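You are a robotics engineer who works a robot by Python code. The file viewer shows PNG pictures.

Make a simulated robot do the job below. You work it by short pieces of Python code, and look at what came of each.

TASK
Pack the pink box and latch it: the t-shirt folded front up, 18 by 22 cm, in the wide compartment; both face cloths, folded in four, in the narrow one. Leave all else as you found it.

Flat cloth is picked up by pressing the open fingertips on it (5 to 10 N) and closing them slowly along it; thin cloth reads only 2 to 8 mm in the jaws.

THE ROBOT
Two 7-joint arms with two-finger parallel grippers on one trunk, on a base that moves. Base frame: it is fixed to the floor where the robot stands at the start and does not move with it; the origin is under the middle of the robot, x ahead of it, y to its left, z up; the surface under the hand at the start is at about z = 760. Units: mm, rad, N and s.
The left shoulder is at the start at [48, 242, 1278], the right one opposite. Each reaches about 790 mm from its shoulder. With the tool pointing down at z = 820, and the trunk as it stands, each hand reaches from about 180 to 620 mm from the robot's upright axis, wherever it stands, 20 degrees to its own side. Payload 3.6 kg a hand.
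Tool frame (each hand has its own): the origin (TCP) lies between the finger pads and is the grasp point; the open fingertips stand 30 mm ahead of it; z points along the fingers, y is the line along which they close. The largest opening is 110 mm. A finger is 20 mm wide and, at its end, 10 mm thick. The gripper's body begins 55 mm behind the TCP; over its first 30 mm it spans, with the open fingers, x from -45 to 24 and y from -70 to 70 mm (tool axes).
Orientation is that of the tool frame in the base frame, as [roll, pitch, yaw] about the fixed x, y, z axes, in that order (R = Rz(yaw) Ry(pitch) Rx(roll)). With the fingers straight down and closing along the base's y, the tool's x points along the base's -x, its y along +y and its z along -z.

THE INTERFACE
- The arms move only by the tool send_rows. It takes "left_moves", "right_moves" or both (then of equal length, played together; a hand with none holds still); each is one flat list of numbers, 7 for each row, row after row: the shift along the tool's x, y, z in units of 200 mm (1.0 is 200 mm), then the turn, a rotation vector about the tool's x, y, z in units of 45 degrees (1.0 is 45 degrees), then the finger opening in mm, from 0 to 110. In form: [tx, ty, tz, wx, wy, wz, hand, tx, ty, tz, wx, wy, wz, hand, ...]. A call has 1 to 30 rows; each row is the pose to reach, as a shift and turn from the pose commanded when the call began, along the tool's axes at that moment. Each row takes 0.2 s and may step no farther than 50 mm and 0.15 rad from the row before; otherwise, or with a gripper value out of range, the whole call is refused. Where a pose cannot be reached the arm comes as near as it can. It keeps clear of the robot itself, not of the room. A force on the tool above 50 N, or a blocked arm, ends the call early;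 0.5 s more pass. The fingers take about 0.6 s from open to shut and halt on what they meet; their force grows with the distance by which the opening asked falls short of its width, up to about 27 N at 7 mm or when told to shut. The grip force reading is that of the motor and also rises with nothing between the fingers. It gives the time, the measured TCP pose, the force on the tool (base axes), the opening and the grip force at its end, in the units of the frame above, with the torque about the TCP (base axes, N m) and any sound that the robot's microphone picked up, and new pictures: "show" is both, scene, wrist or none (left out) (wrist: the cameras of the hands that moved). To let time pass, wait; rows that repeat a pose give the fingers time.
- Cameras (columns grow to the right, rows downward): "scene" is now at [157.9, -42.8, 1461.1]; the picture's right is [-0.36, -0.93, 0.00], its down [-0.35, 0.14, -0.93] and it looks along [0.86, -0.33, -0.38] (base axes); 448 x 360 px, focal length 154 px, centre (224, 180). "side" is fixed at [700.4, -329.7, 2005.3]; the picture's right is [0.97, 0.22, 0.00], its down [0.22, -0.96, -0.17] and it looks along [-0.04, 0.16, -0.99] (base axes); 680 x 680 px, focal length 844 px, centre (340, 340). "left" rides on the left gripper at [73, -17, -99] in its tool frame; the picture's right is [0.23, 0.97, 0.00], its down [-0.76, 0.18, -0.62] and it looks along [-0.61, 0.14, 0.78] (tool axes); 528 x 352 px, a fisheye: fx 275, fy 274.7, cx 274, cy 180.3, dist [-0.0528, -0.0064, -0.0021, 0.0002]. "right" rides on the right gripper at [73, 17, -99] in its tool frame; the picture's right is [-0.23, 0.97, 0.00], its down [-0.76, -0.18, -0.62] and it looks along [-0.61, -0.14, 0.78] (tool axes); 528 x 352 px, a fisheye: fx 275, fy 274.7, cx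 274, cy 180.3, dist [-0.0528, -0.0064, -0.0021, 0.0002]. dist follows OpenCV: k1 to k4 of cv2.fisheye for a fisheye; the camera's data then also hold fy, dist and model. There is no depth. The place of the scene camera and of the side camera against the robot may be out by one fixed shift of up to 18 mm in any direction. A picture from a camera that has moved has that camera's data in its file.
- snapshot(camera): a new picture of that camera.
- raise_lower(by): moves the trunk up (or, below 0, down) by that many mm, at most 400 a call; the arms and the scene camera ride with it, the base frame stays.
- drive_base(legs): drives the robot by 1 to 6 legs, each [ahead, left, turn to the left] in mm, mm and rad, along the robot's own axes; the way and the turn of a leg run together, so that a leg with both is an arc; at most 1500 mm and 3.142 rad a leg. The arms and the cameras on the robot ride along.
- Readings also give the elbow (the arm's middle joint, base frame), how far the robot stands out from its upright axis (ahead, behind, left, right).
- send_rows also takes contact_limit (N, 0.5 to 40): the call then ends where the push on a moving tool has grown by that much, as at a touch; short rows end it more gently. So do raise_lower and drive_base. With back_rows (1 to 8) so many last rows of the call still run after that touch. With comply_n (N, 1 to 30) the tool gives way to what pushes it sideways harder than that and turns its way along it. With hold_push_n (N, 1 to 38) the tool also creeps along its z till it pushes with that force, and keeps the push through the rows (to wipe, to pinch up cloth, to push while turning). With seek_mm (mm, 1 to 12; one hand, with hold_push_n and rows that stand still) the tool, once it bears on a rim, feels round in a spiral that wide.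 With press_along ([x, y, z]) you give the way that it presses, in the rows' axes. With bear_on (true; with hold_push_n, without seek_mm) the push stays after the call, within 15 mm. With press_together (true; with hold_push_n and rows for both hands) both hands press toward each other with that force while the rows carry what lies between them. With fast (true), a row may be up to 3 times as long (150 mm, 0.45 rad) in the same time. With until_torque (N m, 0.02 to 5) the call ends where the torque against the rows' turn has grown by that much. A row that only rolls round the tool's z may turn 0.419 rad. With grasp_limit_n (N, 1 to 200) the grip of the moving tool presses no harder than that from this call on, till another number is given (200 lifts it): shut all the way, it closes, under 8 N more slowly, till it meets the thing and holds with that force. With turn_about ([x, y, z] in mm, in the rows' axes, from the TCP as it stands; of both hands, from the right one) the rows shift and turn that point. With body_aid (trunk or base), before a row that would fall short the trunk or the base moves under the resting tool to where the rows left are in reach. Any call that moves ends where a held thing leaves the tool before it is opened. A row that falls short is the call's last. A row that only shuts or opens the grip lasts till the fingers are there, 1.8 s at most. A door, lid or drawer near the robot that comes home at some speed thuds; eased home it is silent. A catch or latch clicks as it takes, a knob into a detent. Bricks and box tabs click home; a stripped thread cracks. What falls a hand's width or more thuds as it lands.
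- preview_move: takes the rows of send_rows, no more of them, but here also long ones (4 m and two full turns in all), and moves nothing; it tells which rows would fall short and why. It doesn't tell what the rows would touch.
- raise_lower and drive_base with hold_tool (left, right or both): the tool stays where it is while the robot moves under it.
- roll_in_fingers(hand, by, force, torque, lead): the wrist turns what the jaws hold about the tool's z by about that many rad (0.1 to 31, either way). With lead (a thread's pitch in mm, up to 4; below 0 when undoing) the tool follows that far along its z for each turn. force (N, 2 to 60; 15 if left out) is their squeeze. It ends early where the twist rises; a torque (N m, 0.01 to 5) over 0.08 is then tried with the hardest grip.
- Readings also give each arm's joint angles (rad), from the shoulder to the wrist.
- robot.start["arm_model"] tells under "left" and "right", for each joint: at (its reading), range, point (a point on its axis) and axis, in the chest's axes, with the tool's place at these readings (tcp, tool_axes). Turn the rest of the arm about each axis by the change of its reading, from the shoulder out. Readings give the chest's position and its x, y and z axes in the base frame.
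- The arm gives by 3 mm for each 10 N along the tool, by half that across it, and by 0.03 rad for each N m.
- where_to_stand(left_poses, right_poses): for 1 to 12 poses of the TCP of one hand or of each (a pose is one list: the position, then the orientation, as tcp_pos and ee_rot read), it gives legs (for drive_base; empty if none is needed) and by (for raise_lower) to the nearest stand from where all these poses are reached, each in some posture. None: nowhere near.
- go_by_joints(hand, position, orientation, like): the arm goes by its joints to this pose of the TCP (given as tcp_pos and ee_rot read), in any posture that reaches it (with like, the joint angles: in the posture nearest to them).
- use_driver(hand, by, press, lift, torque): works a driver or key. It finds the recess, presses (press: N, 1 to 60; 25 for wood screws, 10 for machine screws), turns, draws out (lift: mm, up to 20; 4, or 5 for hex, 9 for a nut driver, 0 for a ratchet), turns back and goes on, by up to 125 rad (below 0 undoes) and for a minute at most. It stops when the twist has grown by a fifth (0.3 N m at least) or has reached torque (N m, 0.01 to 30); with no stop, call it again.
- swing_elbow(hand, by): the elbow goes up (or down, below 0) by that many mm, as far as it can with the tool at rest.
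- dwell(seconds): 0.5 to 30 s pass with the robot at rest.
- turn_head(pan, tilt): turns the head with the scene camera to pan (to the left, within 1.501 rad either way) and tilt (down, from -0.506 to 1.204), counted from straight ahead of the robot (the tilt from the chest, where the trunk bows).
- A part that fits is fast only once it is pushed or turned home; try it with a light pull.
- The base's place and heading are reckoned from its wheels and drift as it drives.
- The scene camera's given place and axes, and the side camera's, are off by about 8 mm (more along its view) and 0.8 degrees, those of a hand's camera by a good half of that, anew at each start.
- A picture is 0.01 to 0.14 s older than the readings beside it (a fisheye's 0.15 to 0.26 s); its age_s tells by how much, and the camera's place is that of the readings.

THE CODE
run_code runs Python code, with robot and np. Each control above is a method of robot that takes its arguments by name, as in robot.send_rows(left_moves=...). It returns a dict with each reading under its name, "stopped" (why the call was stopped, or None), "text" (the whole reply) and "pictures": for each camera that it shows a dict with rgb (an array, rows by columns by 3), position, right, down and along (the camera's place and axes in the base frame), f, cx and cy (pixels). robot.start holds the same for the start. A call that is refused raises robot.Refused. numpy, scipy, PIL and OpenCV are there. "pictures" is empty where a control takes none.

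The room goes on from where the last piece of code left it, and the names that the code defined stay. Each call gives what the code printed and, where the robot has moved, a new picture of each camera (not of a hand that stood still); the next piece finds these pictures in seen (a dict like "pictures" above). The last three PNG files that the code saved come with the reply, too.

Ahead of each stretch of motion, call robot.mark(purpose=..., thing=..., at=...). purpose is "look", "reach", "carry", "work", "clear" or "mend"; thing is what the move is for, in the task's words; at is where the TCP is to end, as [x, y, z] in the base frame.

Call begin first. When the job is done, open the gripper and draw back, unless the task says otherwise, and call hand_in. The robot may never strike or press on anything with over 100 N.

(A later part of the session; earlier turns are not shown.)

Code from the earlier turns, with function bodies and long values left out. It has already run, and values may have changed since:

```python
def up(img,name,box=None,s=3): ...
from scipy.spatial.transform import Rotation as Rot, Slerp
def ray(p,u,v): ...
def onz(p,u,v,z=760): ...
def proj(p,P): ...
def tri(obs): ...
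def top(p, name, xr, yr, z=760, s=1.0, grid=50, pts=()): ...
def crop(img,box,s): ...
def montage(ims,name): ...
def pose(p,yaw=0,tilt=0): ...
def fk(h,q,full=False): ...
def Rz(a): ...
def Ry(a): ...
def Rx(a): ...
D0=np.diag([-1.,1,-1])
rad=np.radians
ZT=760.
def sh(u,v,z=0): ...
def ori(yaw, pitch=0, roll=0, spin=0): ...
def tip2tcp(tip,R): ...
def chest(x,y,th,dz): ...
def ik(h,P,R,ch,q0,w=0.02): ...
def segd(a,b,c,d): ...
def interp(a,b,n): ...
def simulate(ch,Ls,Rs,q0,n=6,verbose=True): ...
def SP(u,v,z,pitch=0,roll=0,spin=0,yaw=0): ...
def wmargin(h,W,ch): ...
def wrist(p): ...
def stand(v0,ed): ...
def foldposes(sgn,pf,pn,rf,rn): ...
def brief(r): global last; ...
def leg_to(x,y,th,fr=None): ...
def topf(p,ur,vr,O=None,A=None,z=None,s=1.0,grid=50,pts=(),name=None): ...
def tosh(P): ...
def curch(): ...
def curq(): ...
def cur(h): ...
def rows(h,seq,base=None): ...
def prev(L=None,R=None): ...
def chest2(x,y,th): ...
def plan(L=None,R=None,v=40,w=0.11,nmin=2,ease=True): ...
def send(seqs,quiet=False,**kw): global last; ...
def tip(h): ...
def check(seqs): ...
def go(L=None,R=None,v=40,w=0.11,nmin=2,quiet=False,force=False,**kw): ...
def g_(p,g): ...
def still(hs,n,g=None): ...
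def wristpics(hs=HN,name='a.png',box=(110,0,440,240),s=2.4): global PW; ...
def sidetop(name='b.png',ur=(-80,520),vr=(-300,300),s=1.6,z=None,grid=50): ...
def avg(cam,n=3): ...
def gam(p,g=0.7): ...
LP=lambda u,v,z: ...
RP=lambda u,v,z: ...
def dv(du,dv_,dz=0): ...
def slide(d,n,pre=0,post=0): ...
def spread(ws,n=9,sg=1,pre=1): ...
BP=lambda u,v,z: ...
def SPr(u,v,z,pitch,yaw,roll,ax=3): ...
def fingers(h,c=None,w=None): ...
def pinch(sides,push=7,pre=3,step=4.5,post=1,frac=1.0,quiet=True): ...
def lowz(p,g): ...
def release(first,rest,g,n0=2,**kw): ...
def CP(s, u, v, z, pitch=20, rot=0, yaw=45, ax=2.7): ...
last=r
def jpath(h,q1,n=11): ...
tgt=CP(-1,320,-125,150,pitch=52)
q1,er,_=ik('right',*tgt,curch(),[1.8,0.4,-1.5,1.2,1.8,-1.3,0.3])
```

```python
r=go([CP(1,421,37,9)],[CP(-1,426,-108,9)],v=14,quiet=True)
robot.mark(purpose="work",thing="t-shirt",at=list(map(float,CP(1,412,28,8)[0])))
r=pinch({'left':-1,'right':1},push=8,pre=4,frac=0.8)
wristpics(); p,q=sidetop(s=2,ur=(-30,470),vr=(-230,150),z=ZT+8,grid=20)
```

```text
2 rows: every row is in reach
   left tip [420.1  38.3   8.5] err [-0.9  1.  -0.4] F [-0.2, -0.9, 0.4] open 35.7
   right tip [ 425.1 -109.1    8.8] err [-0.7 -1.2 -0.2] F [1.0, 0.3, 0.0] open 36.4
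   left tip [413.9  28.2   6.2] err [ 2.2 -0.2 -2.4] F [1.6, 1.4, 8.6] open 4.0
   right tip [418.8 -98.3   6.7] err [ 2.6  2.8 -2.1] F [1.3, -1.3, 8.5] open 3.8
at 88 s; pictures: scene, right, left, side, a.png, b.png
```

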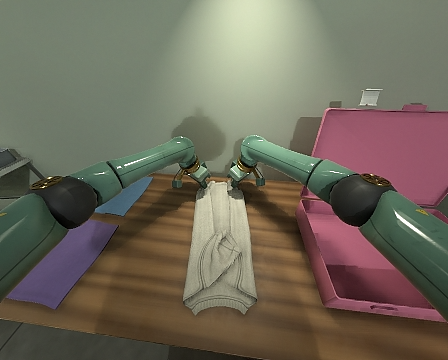

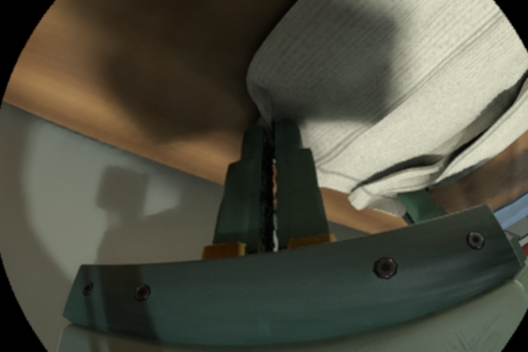

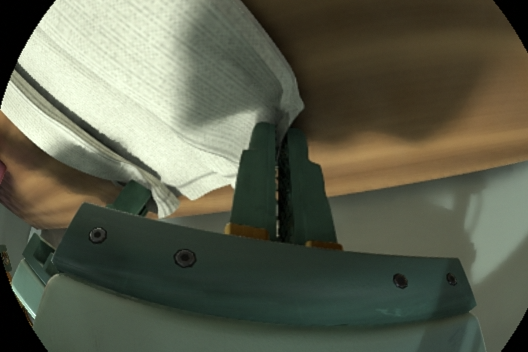

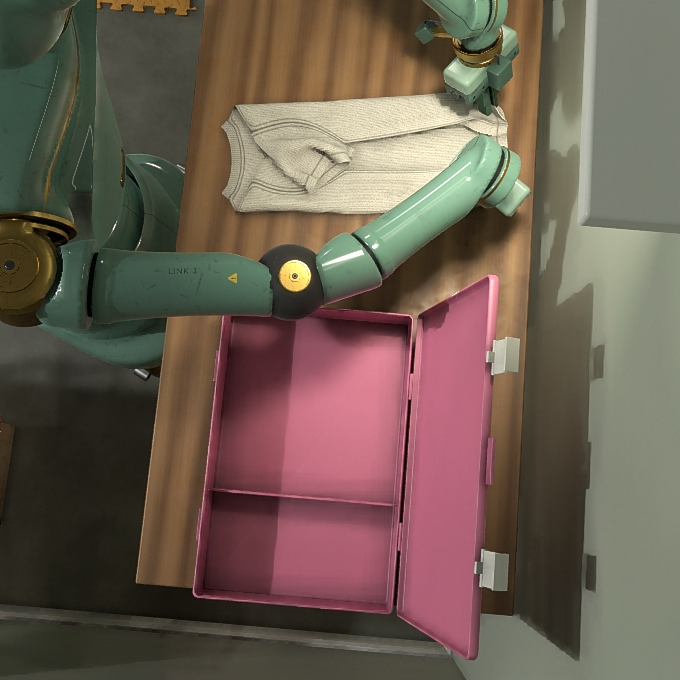

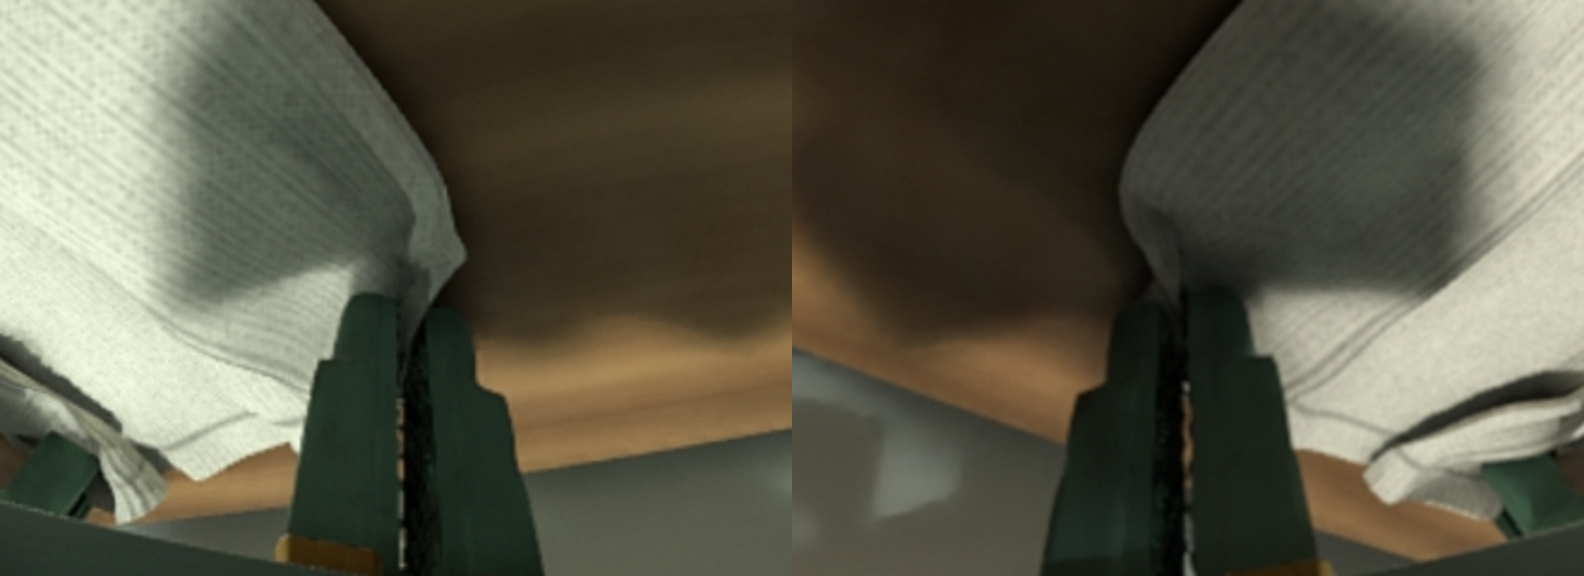

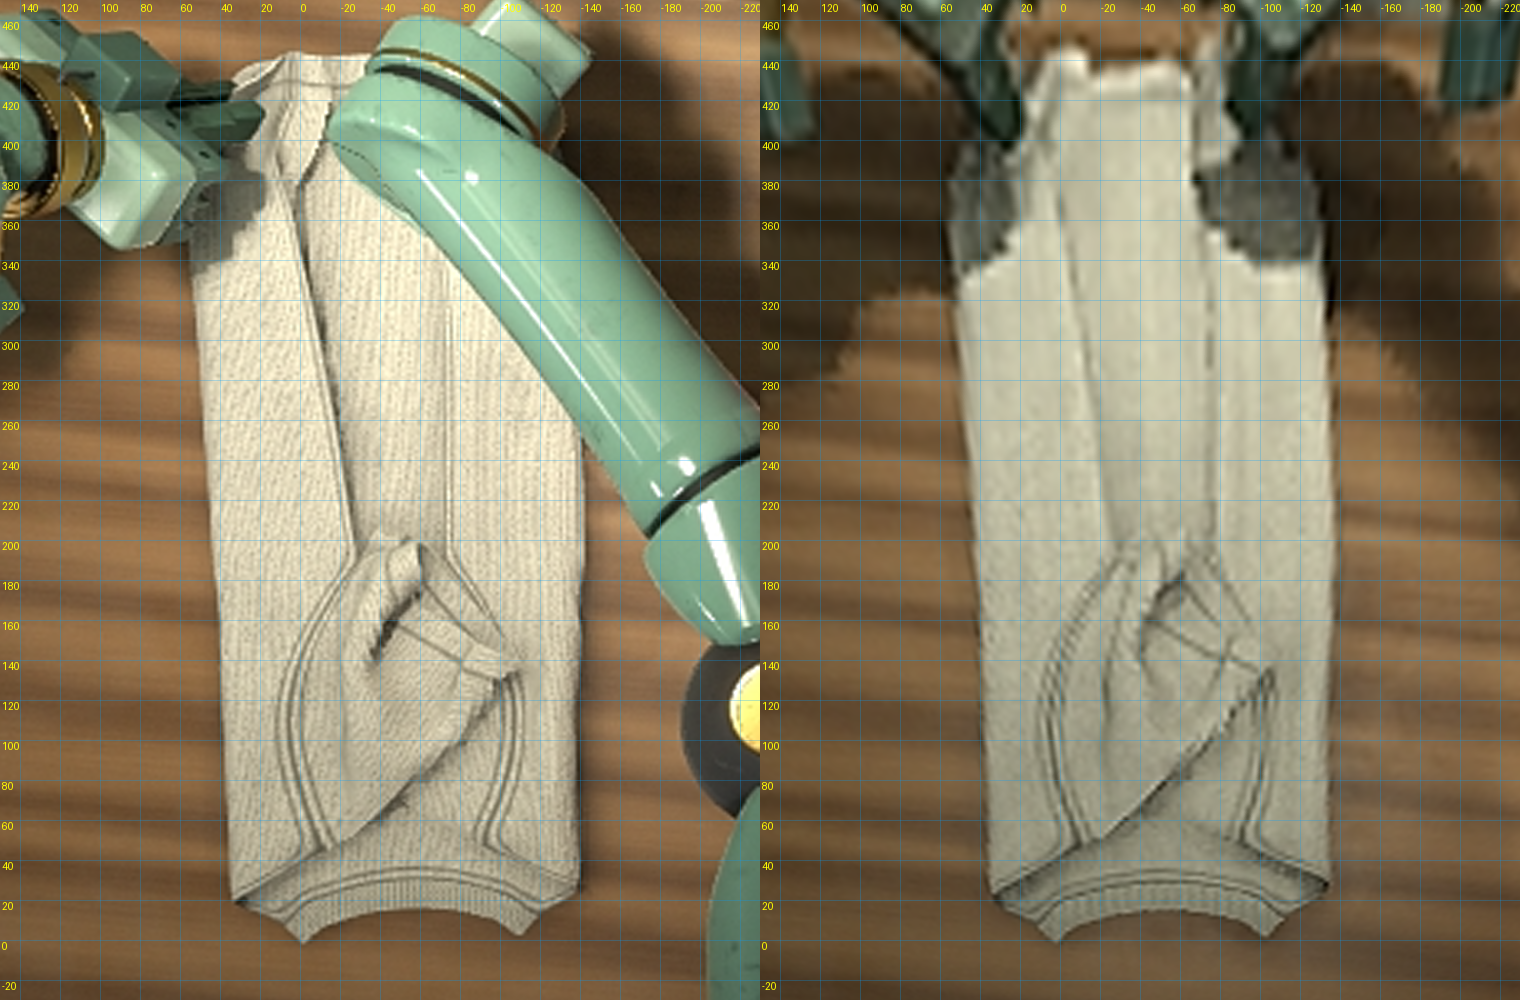

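```python
def both(u,z,rot,half=64,vc=None,ax=2.2,**kw):
    vc=-53+(u-20)*18/396 if vc is None else vc; e=np.tan(rad(ax))*half
    return CP(1,u-e,vc+half,z,rot=rot,ax=ax,**kw),CP(-1,u+e,vc-half,z,rot=rot,ax=ax,**kw)
def LR(ws): return [w[0] for w in ws],[w[1] for w in ws]
robot.mark(purpose="work",thing="t-shirt",at=list(map(float,both(35,28,40)[0][0])))
r=go(*LR([both(398,55,3),both(325,128,10)]),v=26,quiet=True)
wristpics(box=(0,0,528,260),s=1.5); p,q=sidetop(s=2,ur=(-30,470),vr=(-230,150),z=ZT+8,grid=20); crop(q['rgb'],(130,100,320,330),5).save('b.png')
```

```text
7 rows: every row is in reach
   left tip [323.8  22.  125.4] err [ 2.  -2.5 -2.5] F [0.5, -0.5, 0.4] open 3.9
   right tip [ 326.6 -102.7  125.2] err [-0.9  0.2 -2.8] F [0.2, -0.7, -0.5] open 3.7
at 90 s; pictures: scene, right, left, side, a.png, b.png
```

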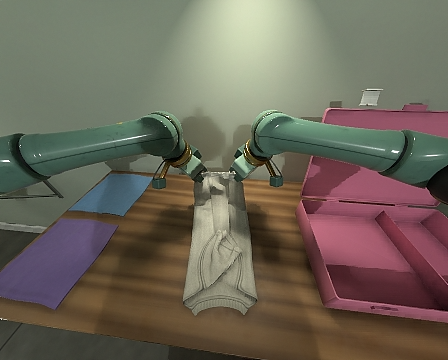

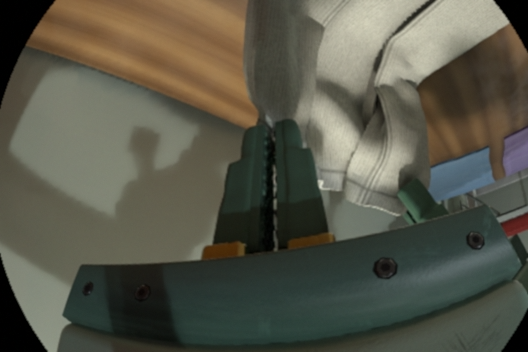

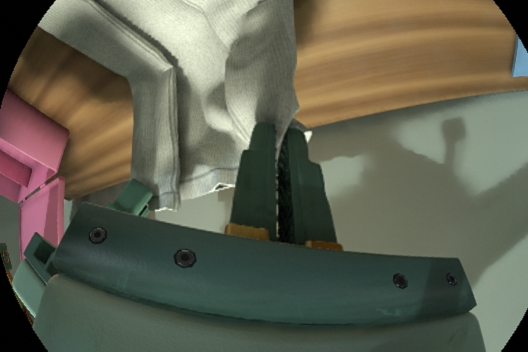

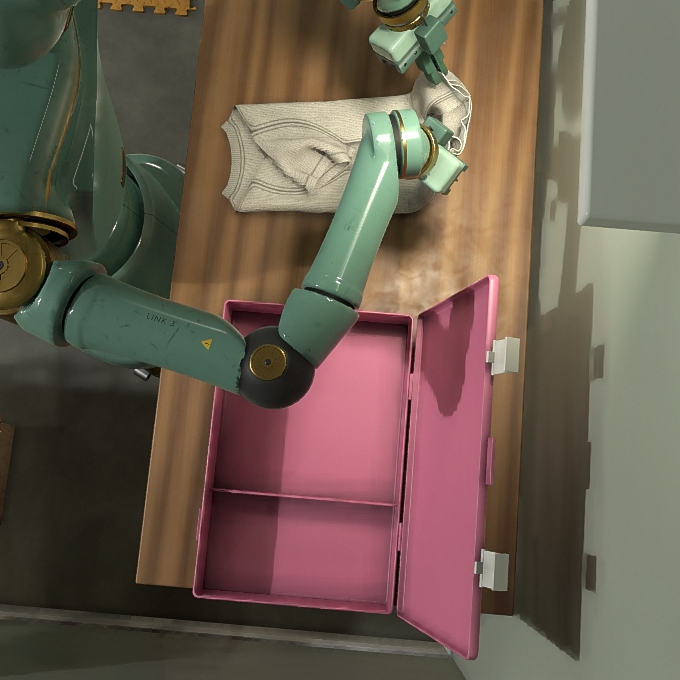

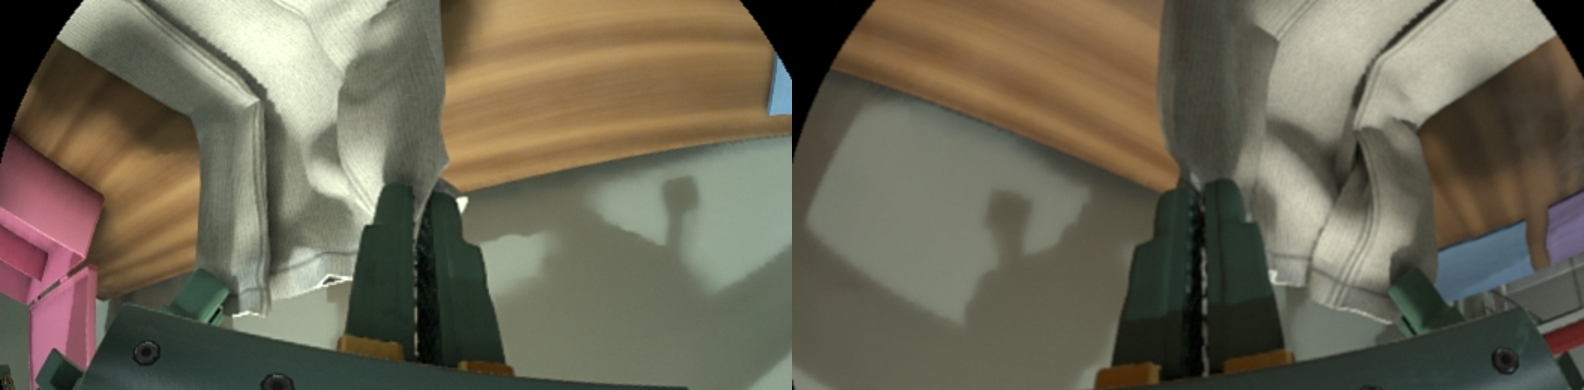

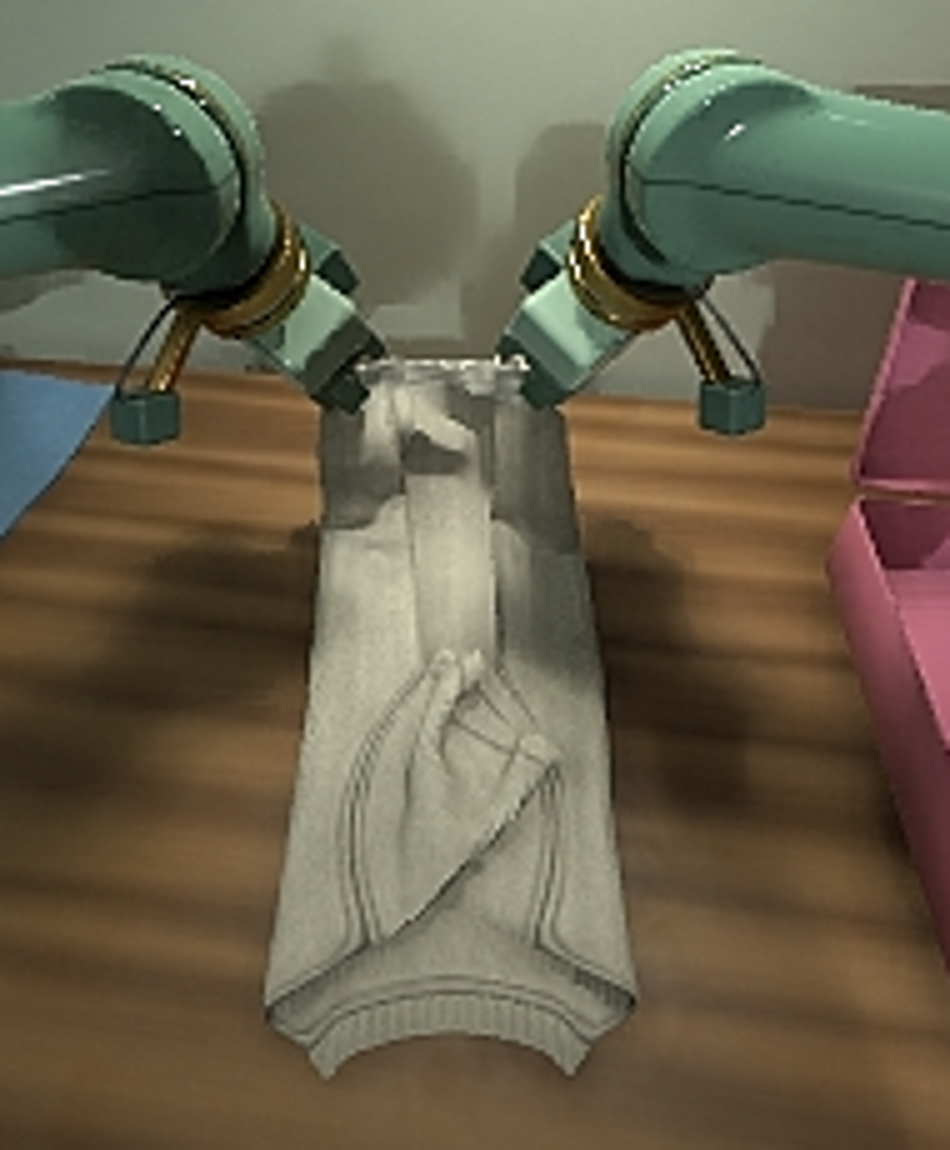

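```python
TA=rad(8.2)
def EG(s,P,pitch,conv=25,A=TA):
    # edge grip: fingers above and below; pitch 90 = level, 0 = straight down; camera outward
    R=Rz(A)@Ry(-rad(pitch))@Rx(-s*rad(conv))@Rz(-s*np.pi/2)@D0
    return (tip2tcp(P,R),R)
for back in (150,190,230):
    b2=np.array([124.2,21.7,0])-back*Rz(rad(15.3))[:,0]; ch2=chest2(b2[0],b2[1],0.237); print('back',back)
    q=simulate(ch2,*LR([both(130,140,15,78),both(30,28,40,78),both(60,20,0,70,pitch=10)]),curq())
    q=simulate(ch2,[EG(1,sh(-100,25,70),60),EG(1,sh(-58,17,5),80)],[EG(-1,sh(-110,-130,70),60),EG(-1,sh(-69,-123,5),80)],q)
```

```text
back 150
0 gap 144 l err 0 q [ 1.97  0.67 -1.6   1.98  1.64 -1.45  1.02] elb [ 258.  472. 1082.] | r err 0 q [ 1.96  0.6  -1.59  1.94  1.64 -1.44  0.98] elb [ 459. -309. 1081.]
1 gap 171 l err 0 q [ 1.55  0.68 -1.9   2.44  0.6  -1.8   1.66] elb [241. 472. 966.] | r err 0 q [ 1.56  0.64 -1.88  2.41  0.6  -1.76  1.61] elb [ 442. -325.  965.]
2 gap 147 l err 0 q [ 1.85  0.54 -1.74  1.89  1.84 -1.5   1.06] elb [ 286.  444. 1045.] | r err 0 q [ 1.84  0.48 -1.73  1.84  1.85 -1.5   1.02] elb [ 469. -271. 1044.]
0 gap 153 l err 133 q [ 0.27  0.82 -1.08  2.34 -0.54 -0.79  0.05] elb [  3. 451. 820.] | r err 82 q [ 0.86  0.45 -1.83  2.48  0.02 -2.21  0.74] elb [ 332. -296.  802.]
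1 gap 166 l err 0 q [ 0.24  0.87 -1.12  2.39 -0.83 -0.86  0.14] elb [ -6. 460. 831.] | r err 0 q [ 0.96  0.64 -2.    2.36 -0.42 -1.92  0.73] elb [ 349. -348.  836.]
back 190
0 gap 144 l err 0 q [ 1.94  0.62 -1.58  1.81  1.65 -1.41  0.88] elb [ 231.  451. 1076.] | r err 0 q [ 1.94  0.55 -1.57  1.76  1.65 -1.4   0.84] elb [ 425. -303. 1075.]
1 gap 171 l err 0 q [ 1.55  0.7  -1.81  2.33  0.59 -1.63  1.51] elb [198. 466. 968.] | r err 0 q [ 1.55  0.66 -1.8   2.29  0.59 -1.59  1.47] elb [ 403. -339.  966.]
2 gap 147 l err 0 q [ 1.83  0.5  -1.71  1.72  1.88 -1.5   0.92] elb [ 256.  423. 1042.] | r err 0 q [ 1.83  0.43 -1.71  1.67  1.89 -1.5   0.89] elb [ 432. -267. 1040.]
0 gap 153 l err 99 q [-0.08  0.15 -0.28  2.4   0.7  -1.02 -1.41] elb [-86. 256. 754.] | r err 101 q [ 0.76  0.48 -1.54  2.36 -0.06 -1.84  0.45] elb [ 277. -318.  794.]
1 gap 166 l err 0 q [-0.33 -0.27 -0.06  2.33  1.16 -0.86 -2.47] elb [-121.  117.  792.] | r err 0 q [ 0.73  0.7  -1.62  2.32 -0.54 -1.53  0.45] elb [ 269. -384.  820.]
back 230
0 gap 144 l err 0 q [ 1.92  0.56 -1.55  1.63  1.67 -1.38  0.73] elb [ 205.  426. 1071.] | r err 0 q [ 1.91  0.49 -1.55  1.57  1.67 -1.37  0.7 ] elb [ 391. -293. 1070.]
1 gap 171 l err 0 q [ 1.54  0.7  -1.75  2.2   0.59 -1.48  1.38] elb [160. 455. 968.] | r err 0 q [ 1.54  0.65 -1.74  2.16  0.59 -1.45  1.34] elb [ 365. -347.  966.]
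2 gap 147 l err 0 q [ 1.82  0.44 -1.69  1.53  1.92 -1.5   0.78] elb [ 228.  397. 1038.] | r err 0 q [ 1.82  0.37 -1.69  1.47  1.93 -1.51  0.75] elb [ 394. -258. 1037.]
0 gap 153 l err 60 q [ 0.55  0.81 -0.87  2.43  0.36 -1.04 -0.33] elb [ -6. 448. 836.] | r err 68 q [ 0.9   0.57 -1.43  2.41  0.18 -1.74  0.39] elb [ 275. -347.  828.]
1 gap 166 l err 0 q [ 0.1   0.58 -0.62  2.25 -0.28 -0.49 -0.63] elb [-97. 369. 783.] | r err 0 q [ 0.73  0.69 -1.49  2.25 -0.5  -1.38  0.38] elb [ 234. -390.  820.]
at 90 s; pictures: none, as the robot has not moved
```

```python
r=go(*LR([both(305,142,13,half=77)]),v=16,quiet=True)
bx,by,bt=last['robot x, y, heading']; b2=np.array([bx,by,0])-200*Rz(rad(15.4))[:,0]
r=brief(robot.drive_base(legs=[leg_to(b2[0],b2[1],bt)]))
print(tosh(tip('left')),tosh(tip('right')))
wristpics(box=(0,0,528,260),s=1.5); p,q=sidetop(s=2,ur=(-80,370),vr=(-230,150),z=ZT+8,grid=20)
```

```text
3 rows: every row is in reach
   left tip [301.7  38.4 142.2] err [-0.7  1.3  0.2] F [-0.1, 0.1, -0.7] open 3.9
   right tip [ 308.4 -117.2  141.3] err [ 0.7 -0.2 -0.6] F [0.7, 0.5, 0.0] open 3.7
t 92.6 stopped None
 l pos [498.7, 204.8, 925.6] rot [2.958, 0.5, 2.538] F [0.0, 0.4, 0.4] open 3.9 gf 8.0 q [ 1.96  0.64 -1.58  1.85  1.7  -1.44  0.9 ] elb [ 216.  451. 1079.]
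 r pos [541.5, 41.6, 926.5] rot [-2.965, 0.504, -2.016] F [-0.9, 0.7, -1.2] open 3.7 gf 9.0 q [ 1.95  0.55 -1.57  1.78  1.7  -1.42  0.86] elb [ 416. -308. 1082.]
 base [-66.5, -36.3, 0.24] chest [36.4, -10.3, 1059.6] out [637.0, 289.0, 464.0, 439.0]
[104.219  27.886 139.715] [ 109.17  -126.118  140.639]
at 93 s; pictures: scene, right, left, side, a.png, b.png
```

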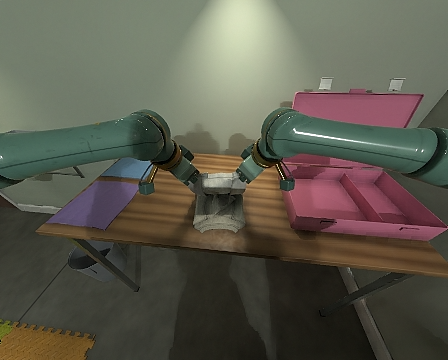

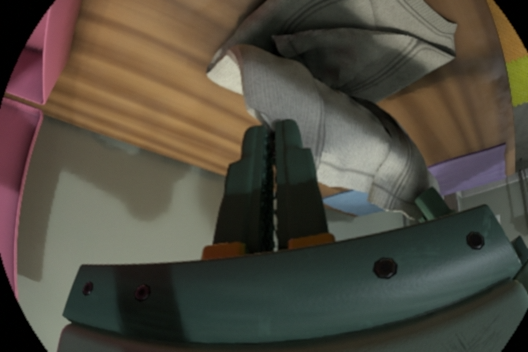

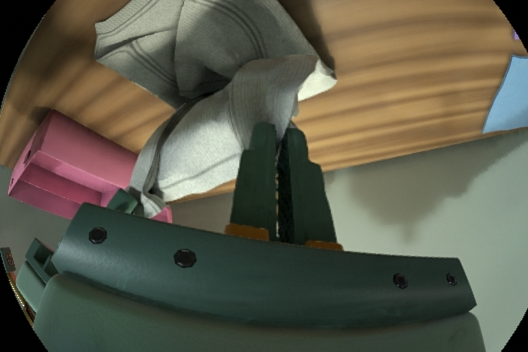

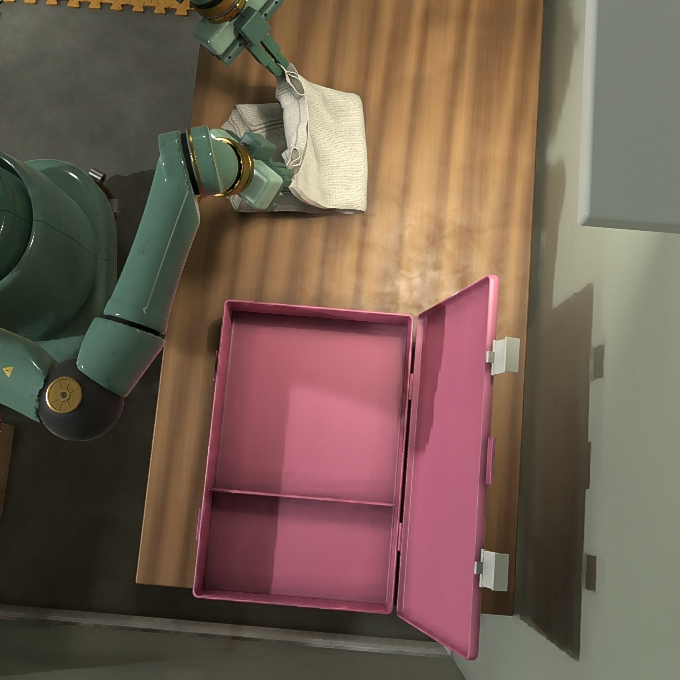

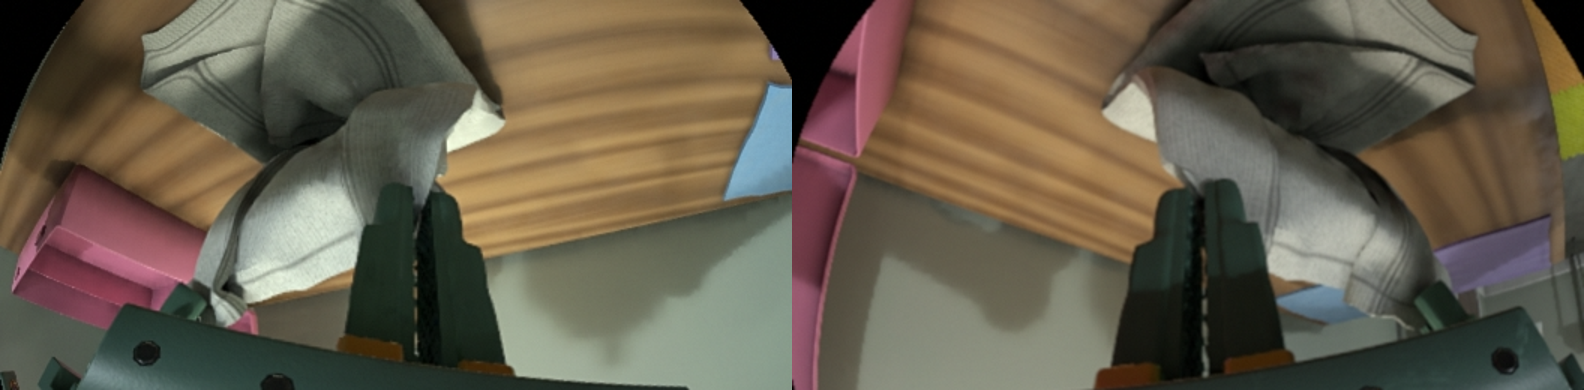

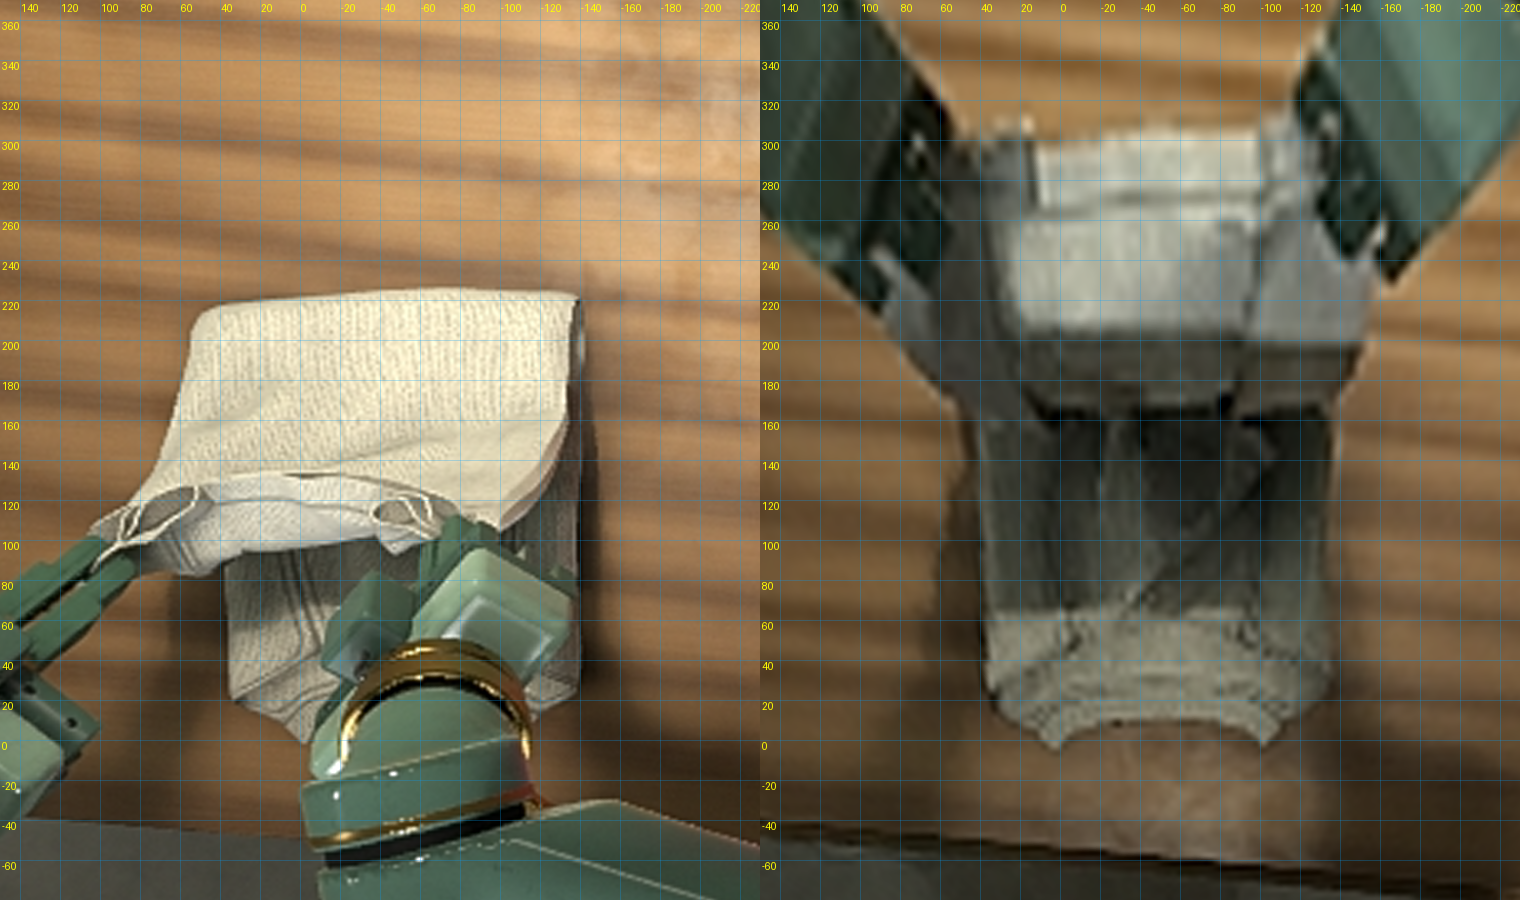

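```python
import itertools
def handpts(h,g=20):
    P=[]
    def box(xr,yr,zr,n=4): P.extend(itertools.product(np.linspace(*xr,n),np.linspace(*yr,n),np.linspace(*zr,n)))
    box((-24,24),(-66,66),(-55,-85)); box((-30,30),(-63,63),(-85,-120)); box((-52,-24),(-20,20),(-70,-115))
    s=-1 if h=='left' else 1; box((53,95),(s*17-20,s*17+20),(-125,-85)); box((-45,45),(-45,45),(-125,-235))
    for s in (1,-1): box((-10,10),(s*g/2,s*(g/2+10)),(30,10),3); box((-10,10),(s*g/2,s*(g/2+16)),(10,-55),3)
    return np.array(P)
def edgedist(P): return (P[...,0]-(383-0.1425*P[...,1]))*.99
def tableclear(h,pose,g=20):
    Q=handpts(h,g); Q=Q[Q[:,2]<-54]; P=pose[0]+Q@pose[1].T; e=edgedist(P); z=P[:,2]-ZT
    return np.where(e>0,z,np.where(z>0,np.hypot(e,z),-e)).min().round(1)
for rot in (40,50,60):
    w=both(42,32,rot,half=77,ax=1); print(rot,tableclear('left',w[0]),tableclear('right',w[1]),lowz(w[0],4))
s=plan(*LR([both(66,90,32,half=77,ax=1.5),both(42,34,50,half=77,ax=1)]),v=20,w=0.1)
if check(s):
    r=send(s)
    wristpics(box=(0,0,528,260),s=1.5); p,q=sidetop(s=2,ur=(-80,370),vr=(-230,150),z=ZT+12,grid=20)
```

```text
40 36.2 24.6 19.654653973922777
50 19.0 5.9 18.211352176124294
60 7.7 -15.3 17.187011465061808
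9 rows: every row is in reach
t 95.7 stopped None
 l pos [422.6, 184.2, 807.8] rot [2.229, 0.816, 2.055] F [0.9, -0.2, -0.4] open 4.0 gf 7.8 q [ 1.47  0.72 -1.82  2.27  0.32 -1.58  1.48] elb [180. 463. 952.]
 r pos [464.1, 21.9, 805.7] rot [-2.233, 0.815, -1.575] F [0.3, -0.2, -0.1] open 3.3 gf 7.8 q [ 1.48  0.62 -1.82  2.23  0.37 -1.63  1.51] elb [ 388. -336.  950.]
 base [-66.1, -36.2, 0.24] chest [34.7, -10.4, 1059.9] out [561.0, 289.0, 493.0, 466.0]
 left joints allow a turn about the tool's z of: [5.236, -3.316]
 right joints allow a turn about the tool's z of: [3.142, -5.236]
   left tip [38.2 24.6 35.2] err [-2.3 -1.   1.2] F [0.9, -0.2, -0.4] open 4.0
   right tip [  42.4 -128.4   33. ] err [-1.   0.4 -0.9] F [0.3, -0.2, -0.1] open 3.3
at 96 s; pictures: scene, right, left, side, a.png, b.png
```

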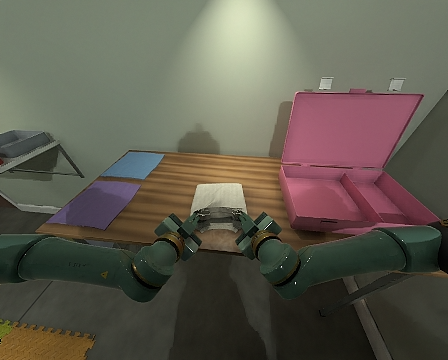

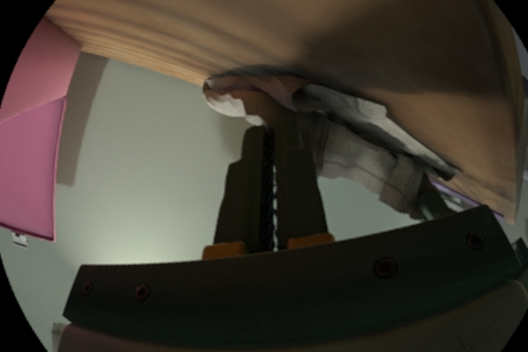

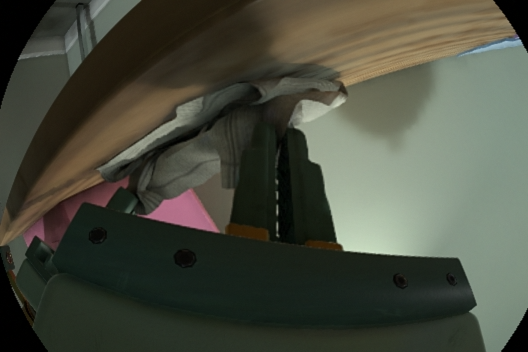

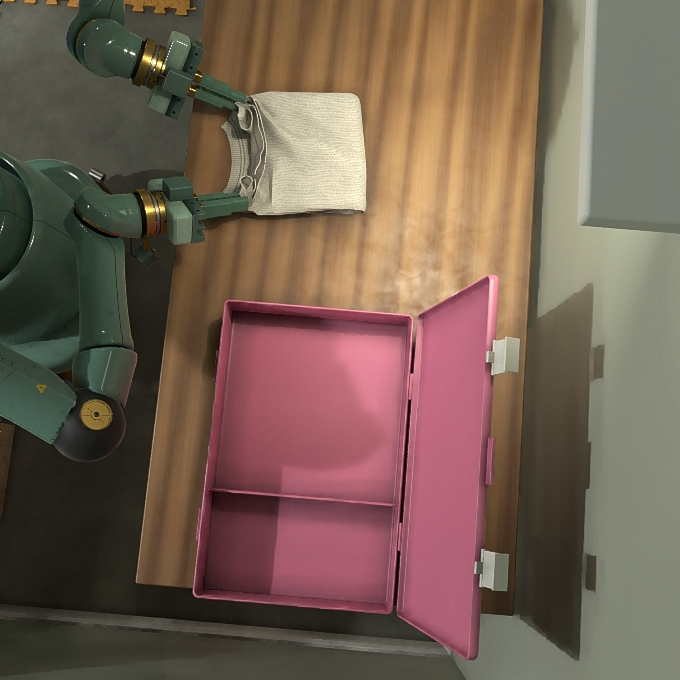

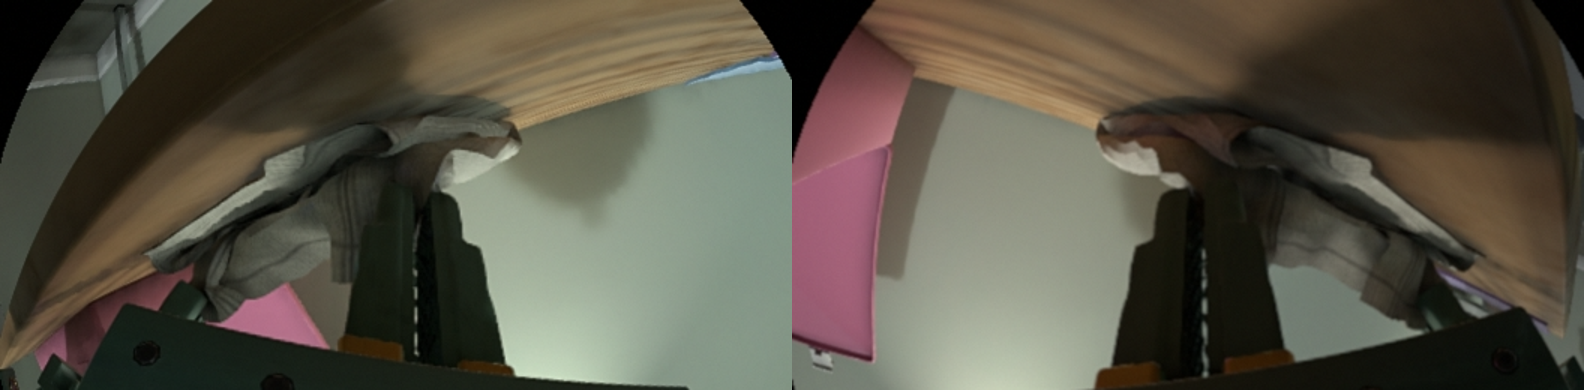

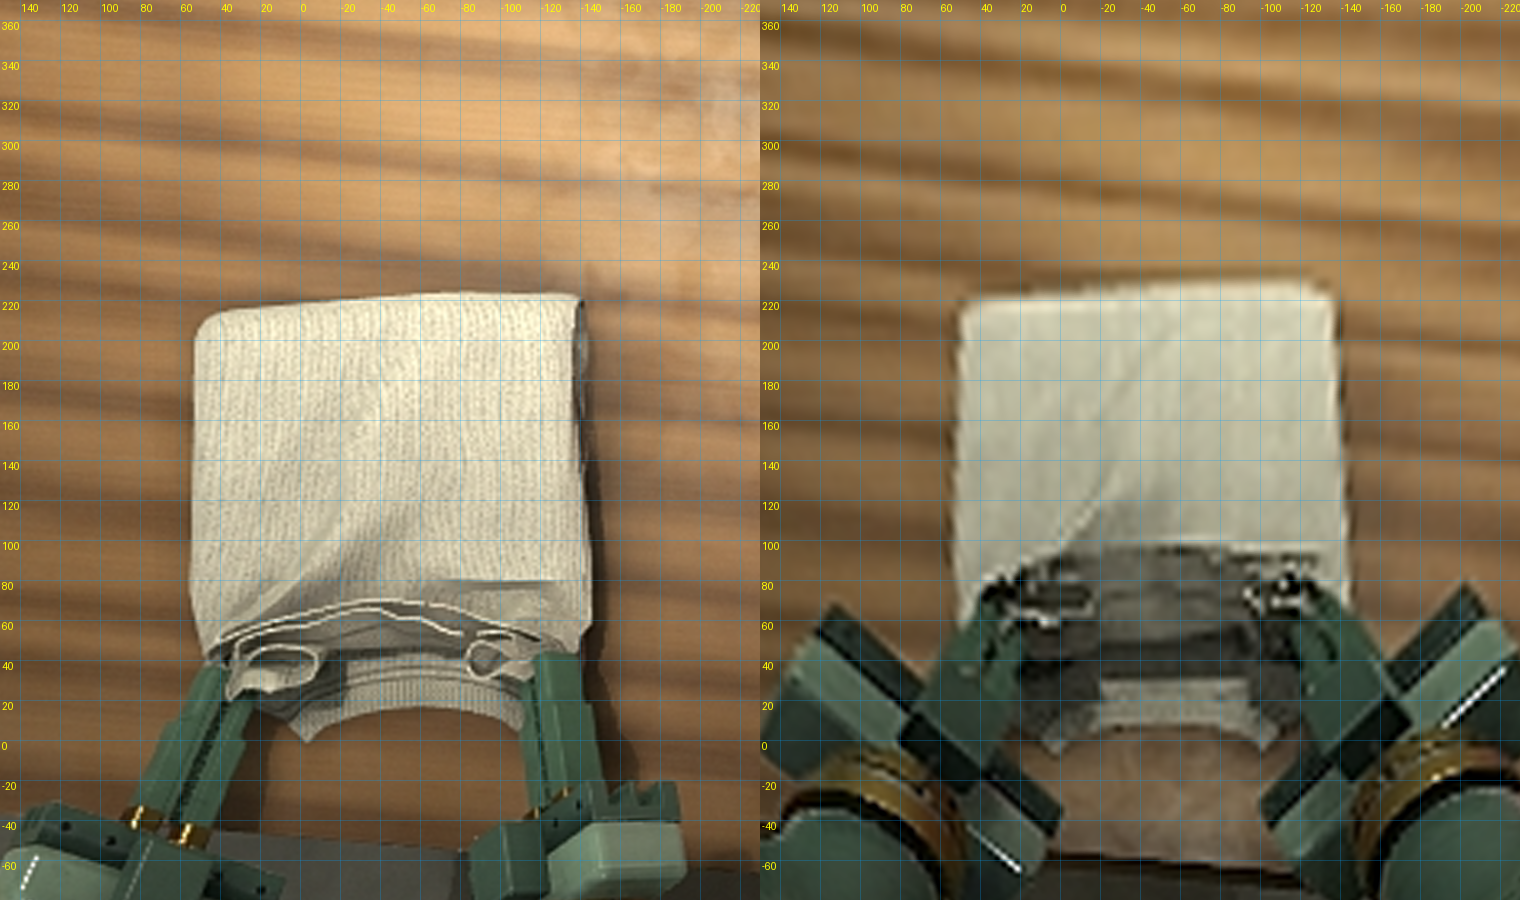

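```python
r=go(*LR([both(37,33,50,half=68,ax=0.5,vc=-53.5)]),v=6,quiet=True)
wristpics(box=(0,0,528,260),s=1.5); p,q=sidetop(s=2,ur=(-80,370),vr=(-230,150),z=ZT+20,grid=20)
```

```text
2 rows: every row is in reach
   left tip [36.5 14.9 32.6] err [ 0.   0.4 -0.4] F [1.2, 0.7, 0.6] open 4.0
   right tip [  38.8 -123.1   33.4] err [ 1.5 -1.3  0.3] F [0.9, -0.1, -0.1] open 3.3
at 97 s; pictures: scene, right, left, side, a.png, b.png
```

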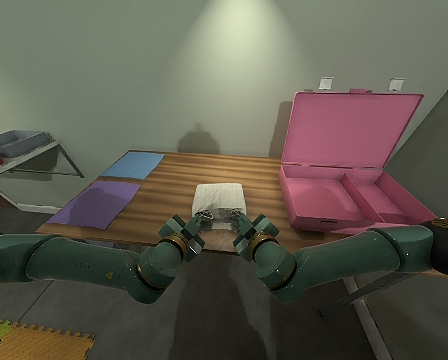

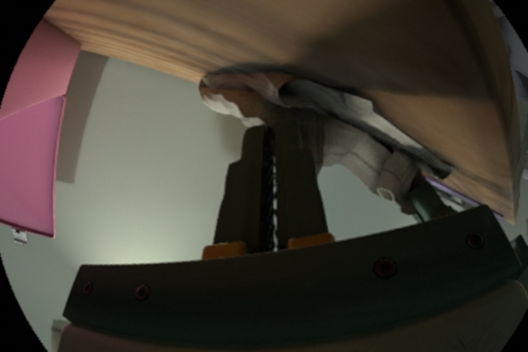

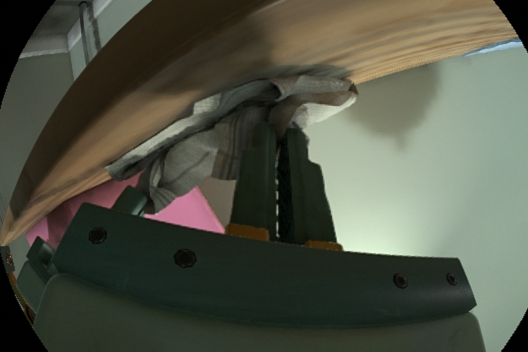

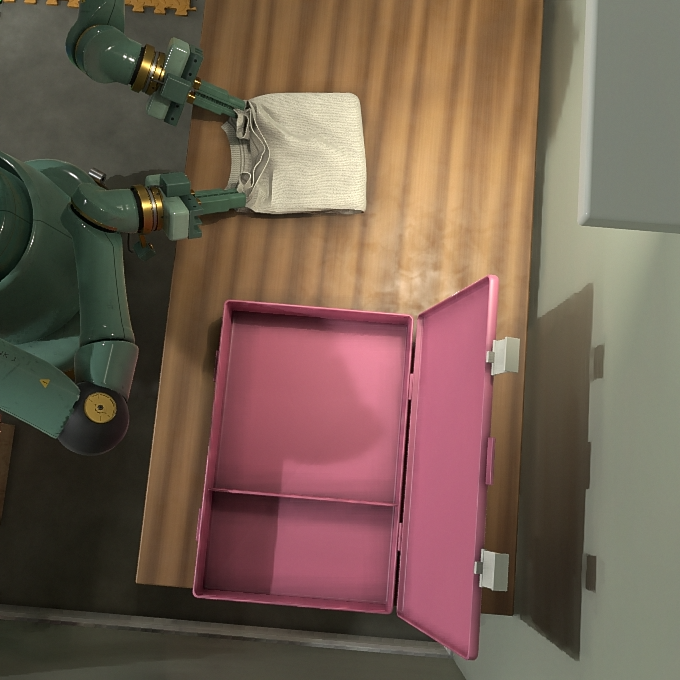

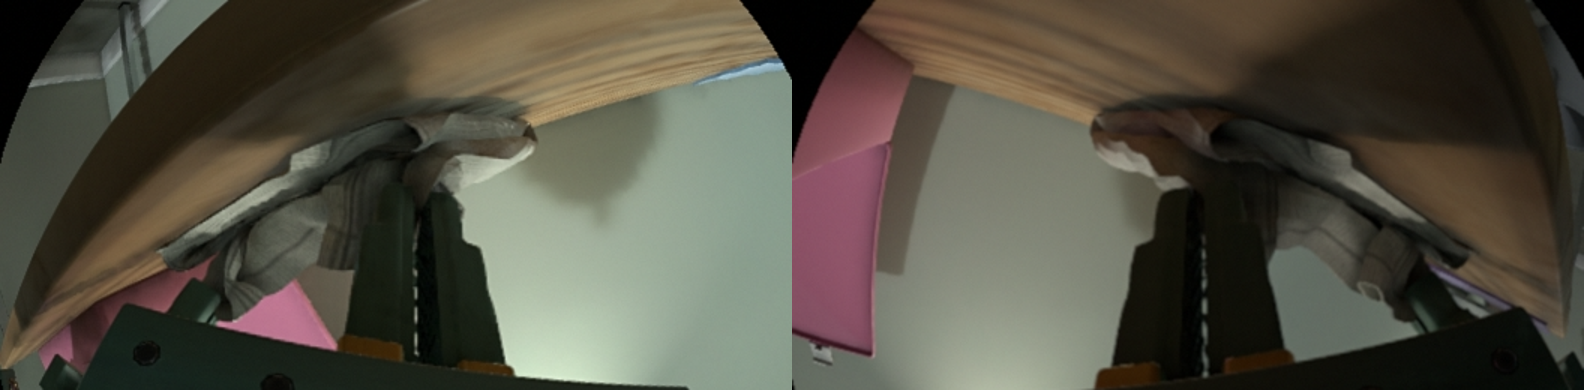

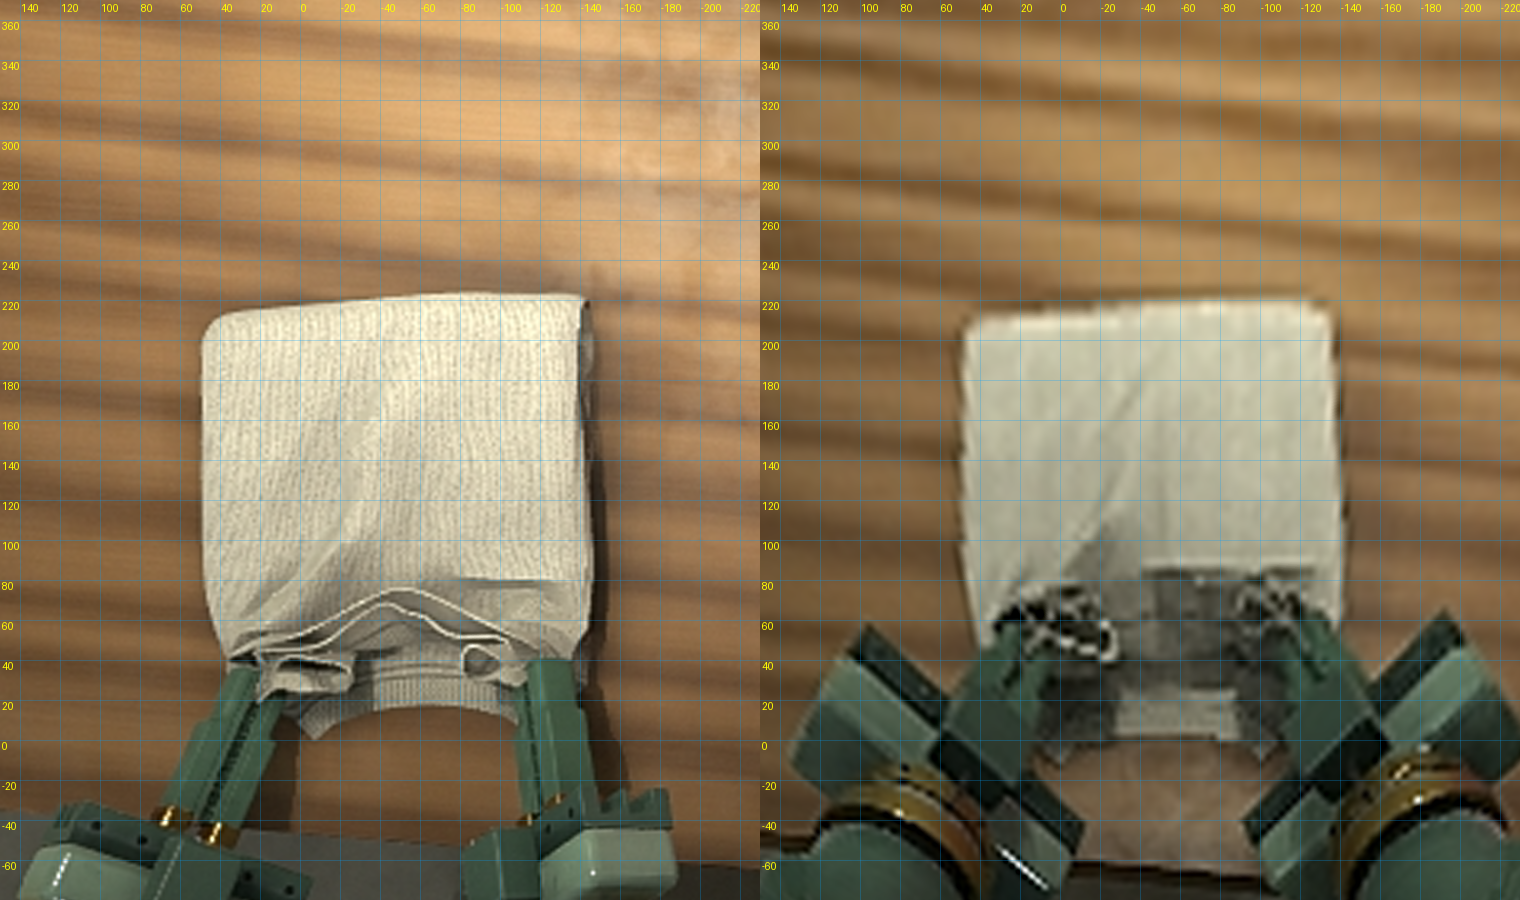

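```python
robot.mark(purpose="clear",thing="t-shirt",at=list(map(float,both(40,100,5,half=72)[0][0])))
f=both(35,37,48,half=70,ax=0.5,vc=-53.5); L,R=LR([both(8,46,40,half=76,ax=0.5,vc=-53.5),both(10,85,20,half=76,vc=-53),both(50,100,5,half=72,vc=-52)])
r=release({'left':f[0],'right':f[1]},{'left':L,'right':R},22,v=22,w=0.12)
wristpics(box=(0,0,528,260),s=1.5); p,q=sidetop(s=2,ur=(-80,370),vr=(-230,150),z=ZT+20,grid=20)
```

```text
lowest {'left': np.float64(18.7), 'right': np.float64(18.7)}
10 rows: every row is in reach
   left tip [47.9 20.4 98.8] err [ 0.4  0.6 -1.3] F [-0.2, -0.7, -0.1] open 22.0
   right tip [  52.5 -123.5  100.2] err [-0.3  0.4  0.1] F [-0.2, -0.5, 0.1] open 21.9
at 100 s; pictures: scene, right, left, side, a.png, b.png
```

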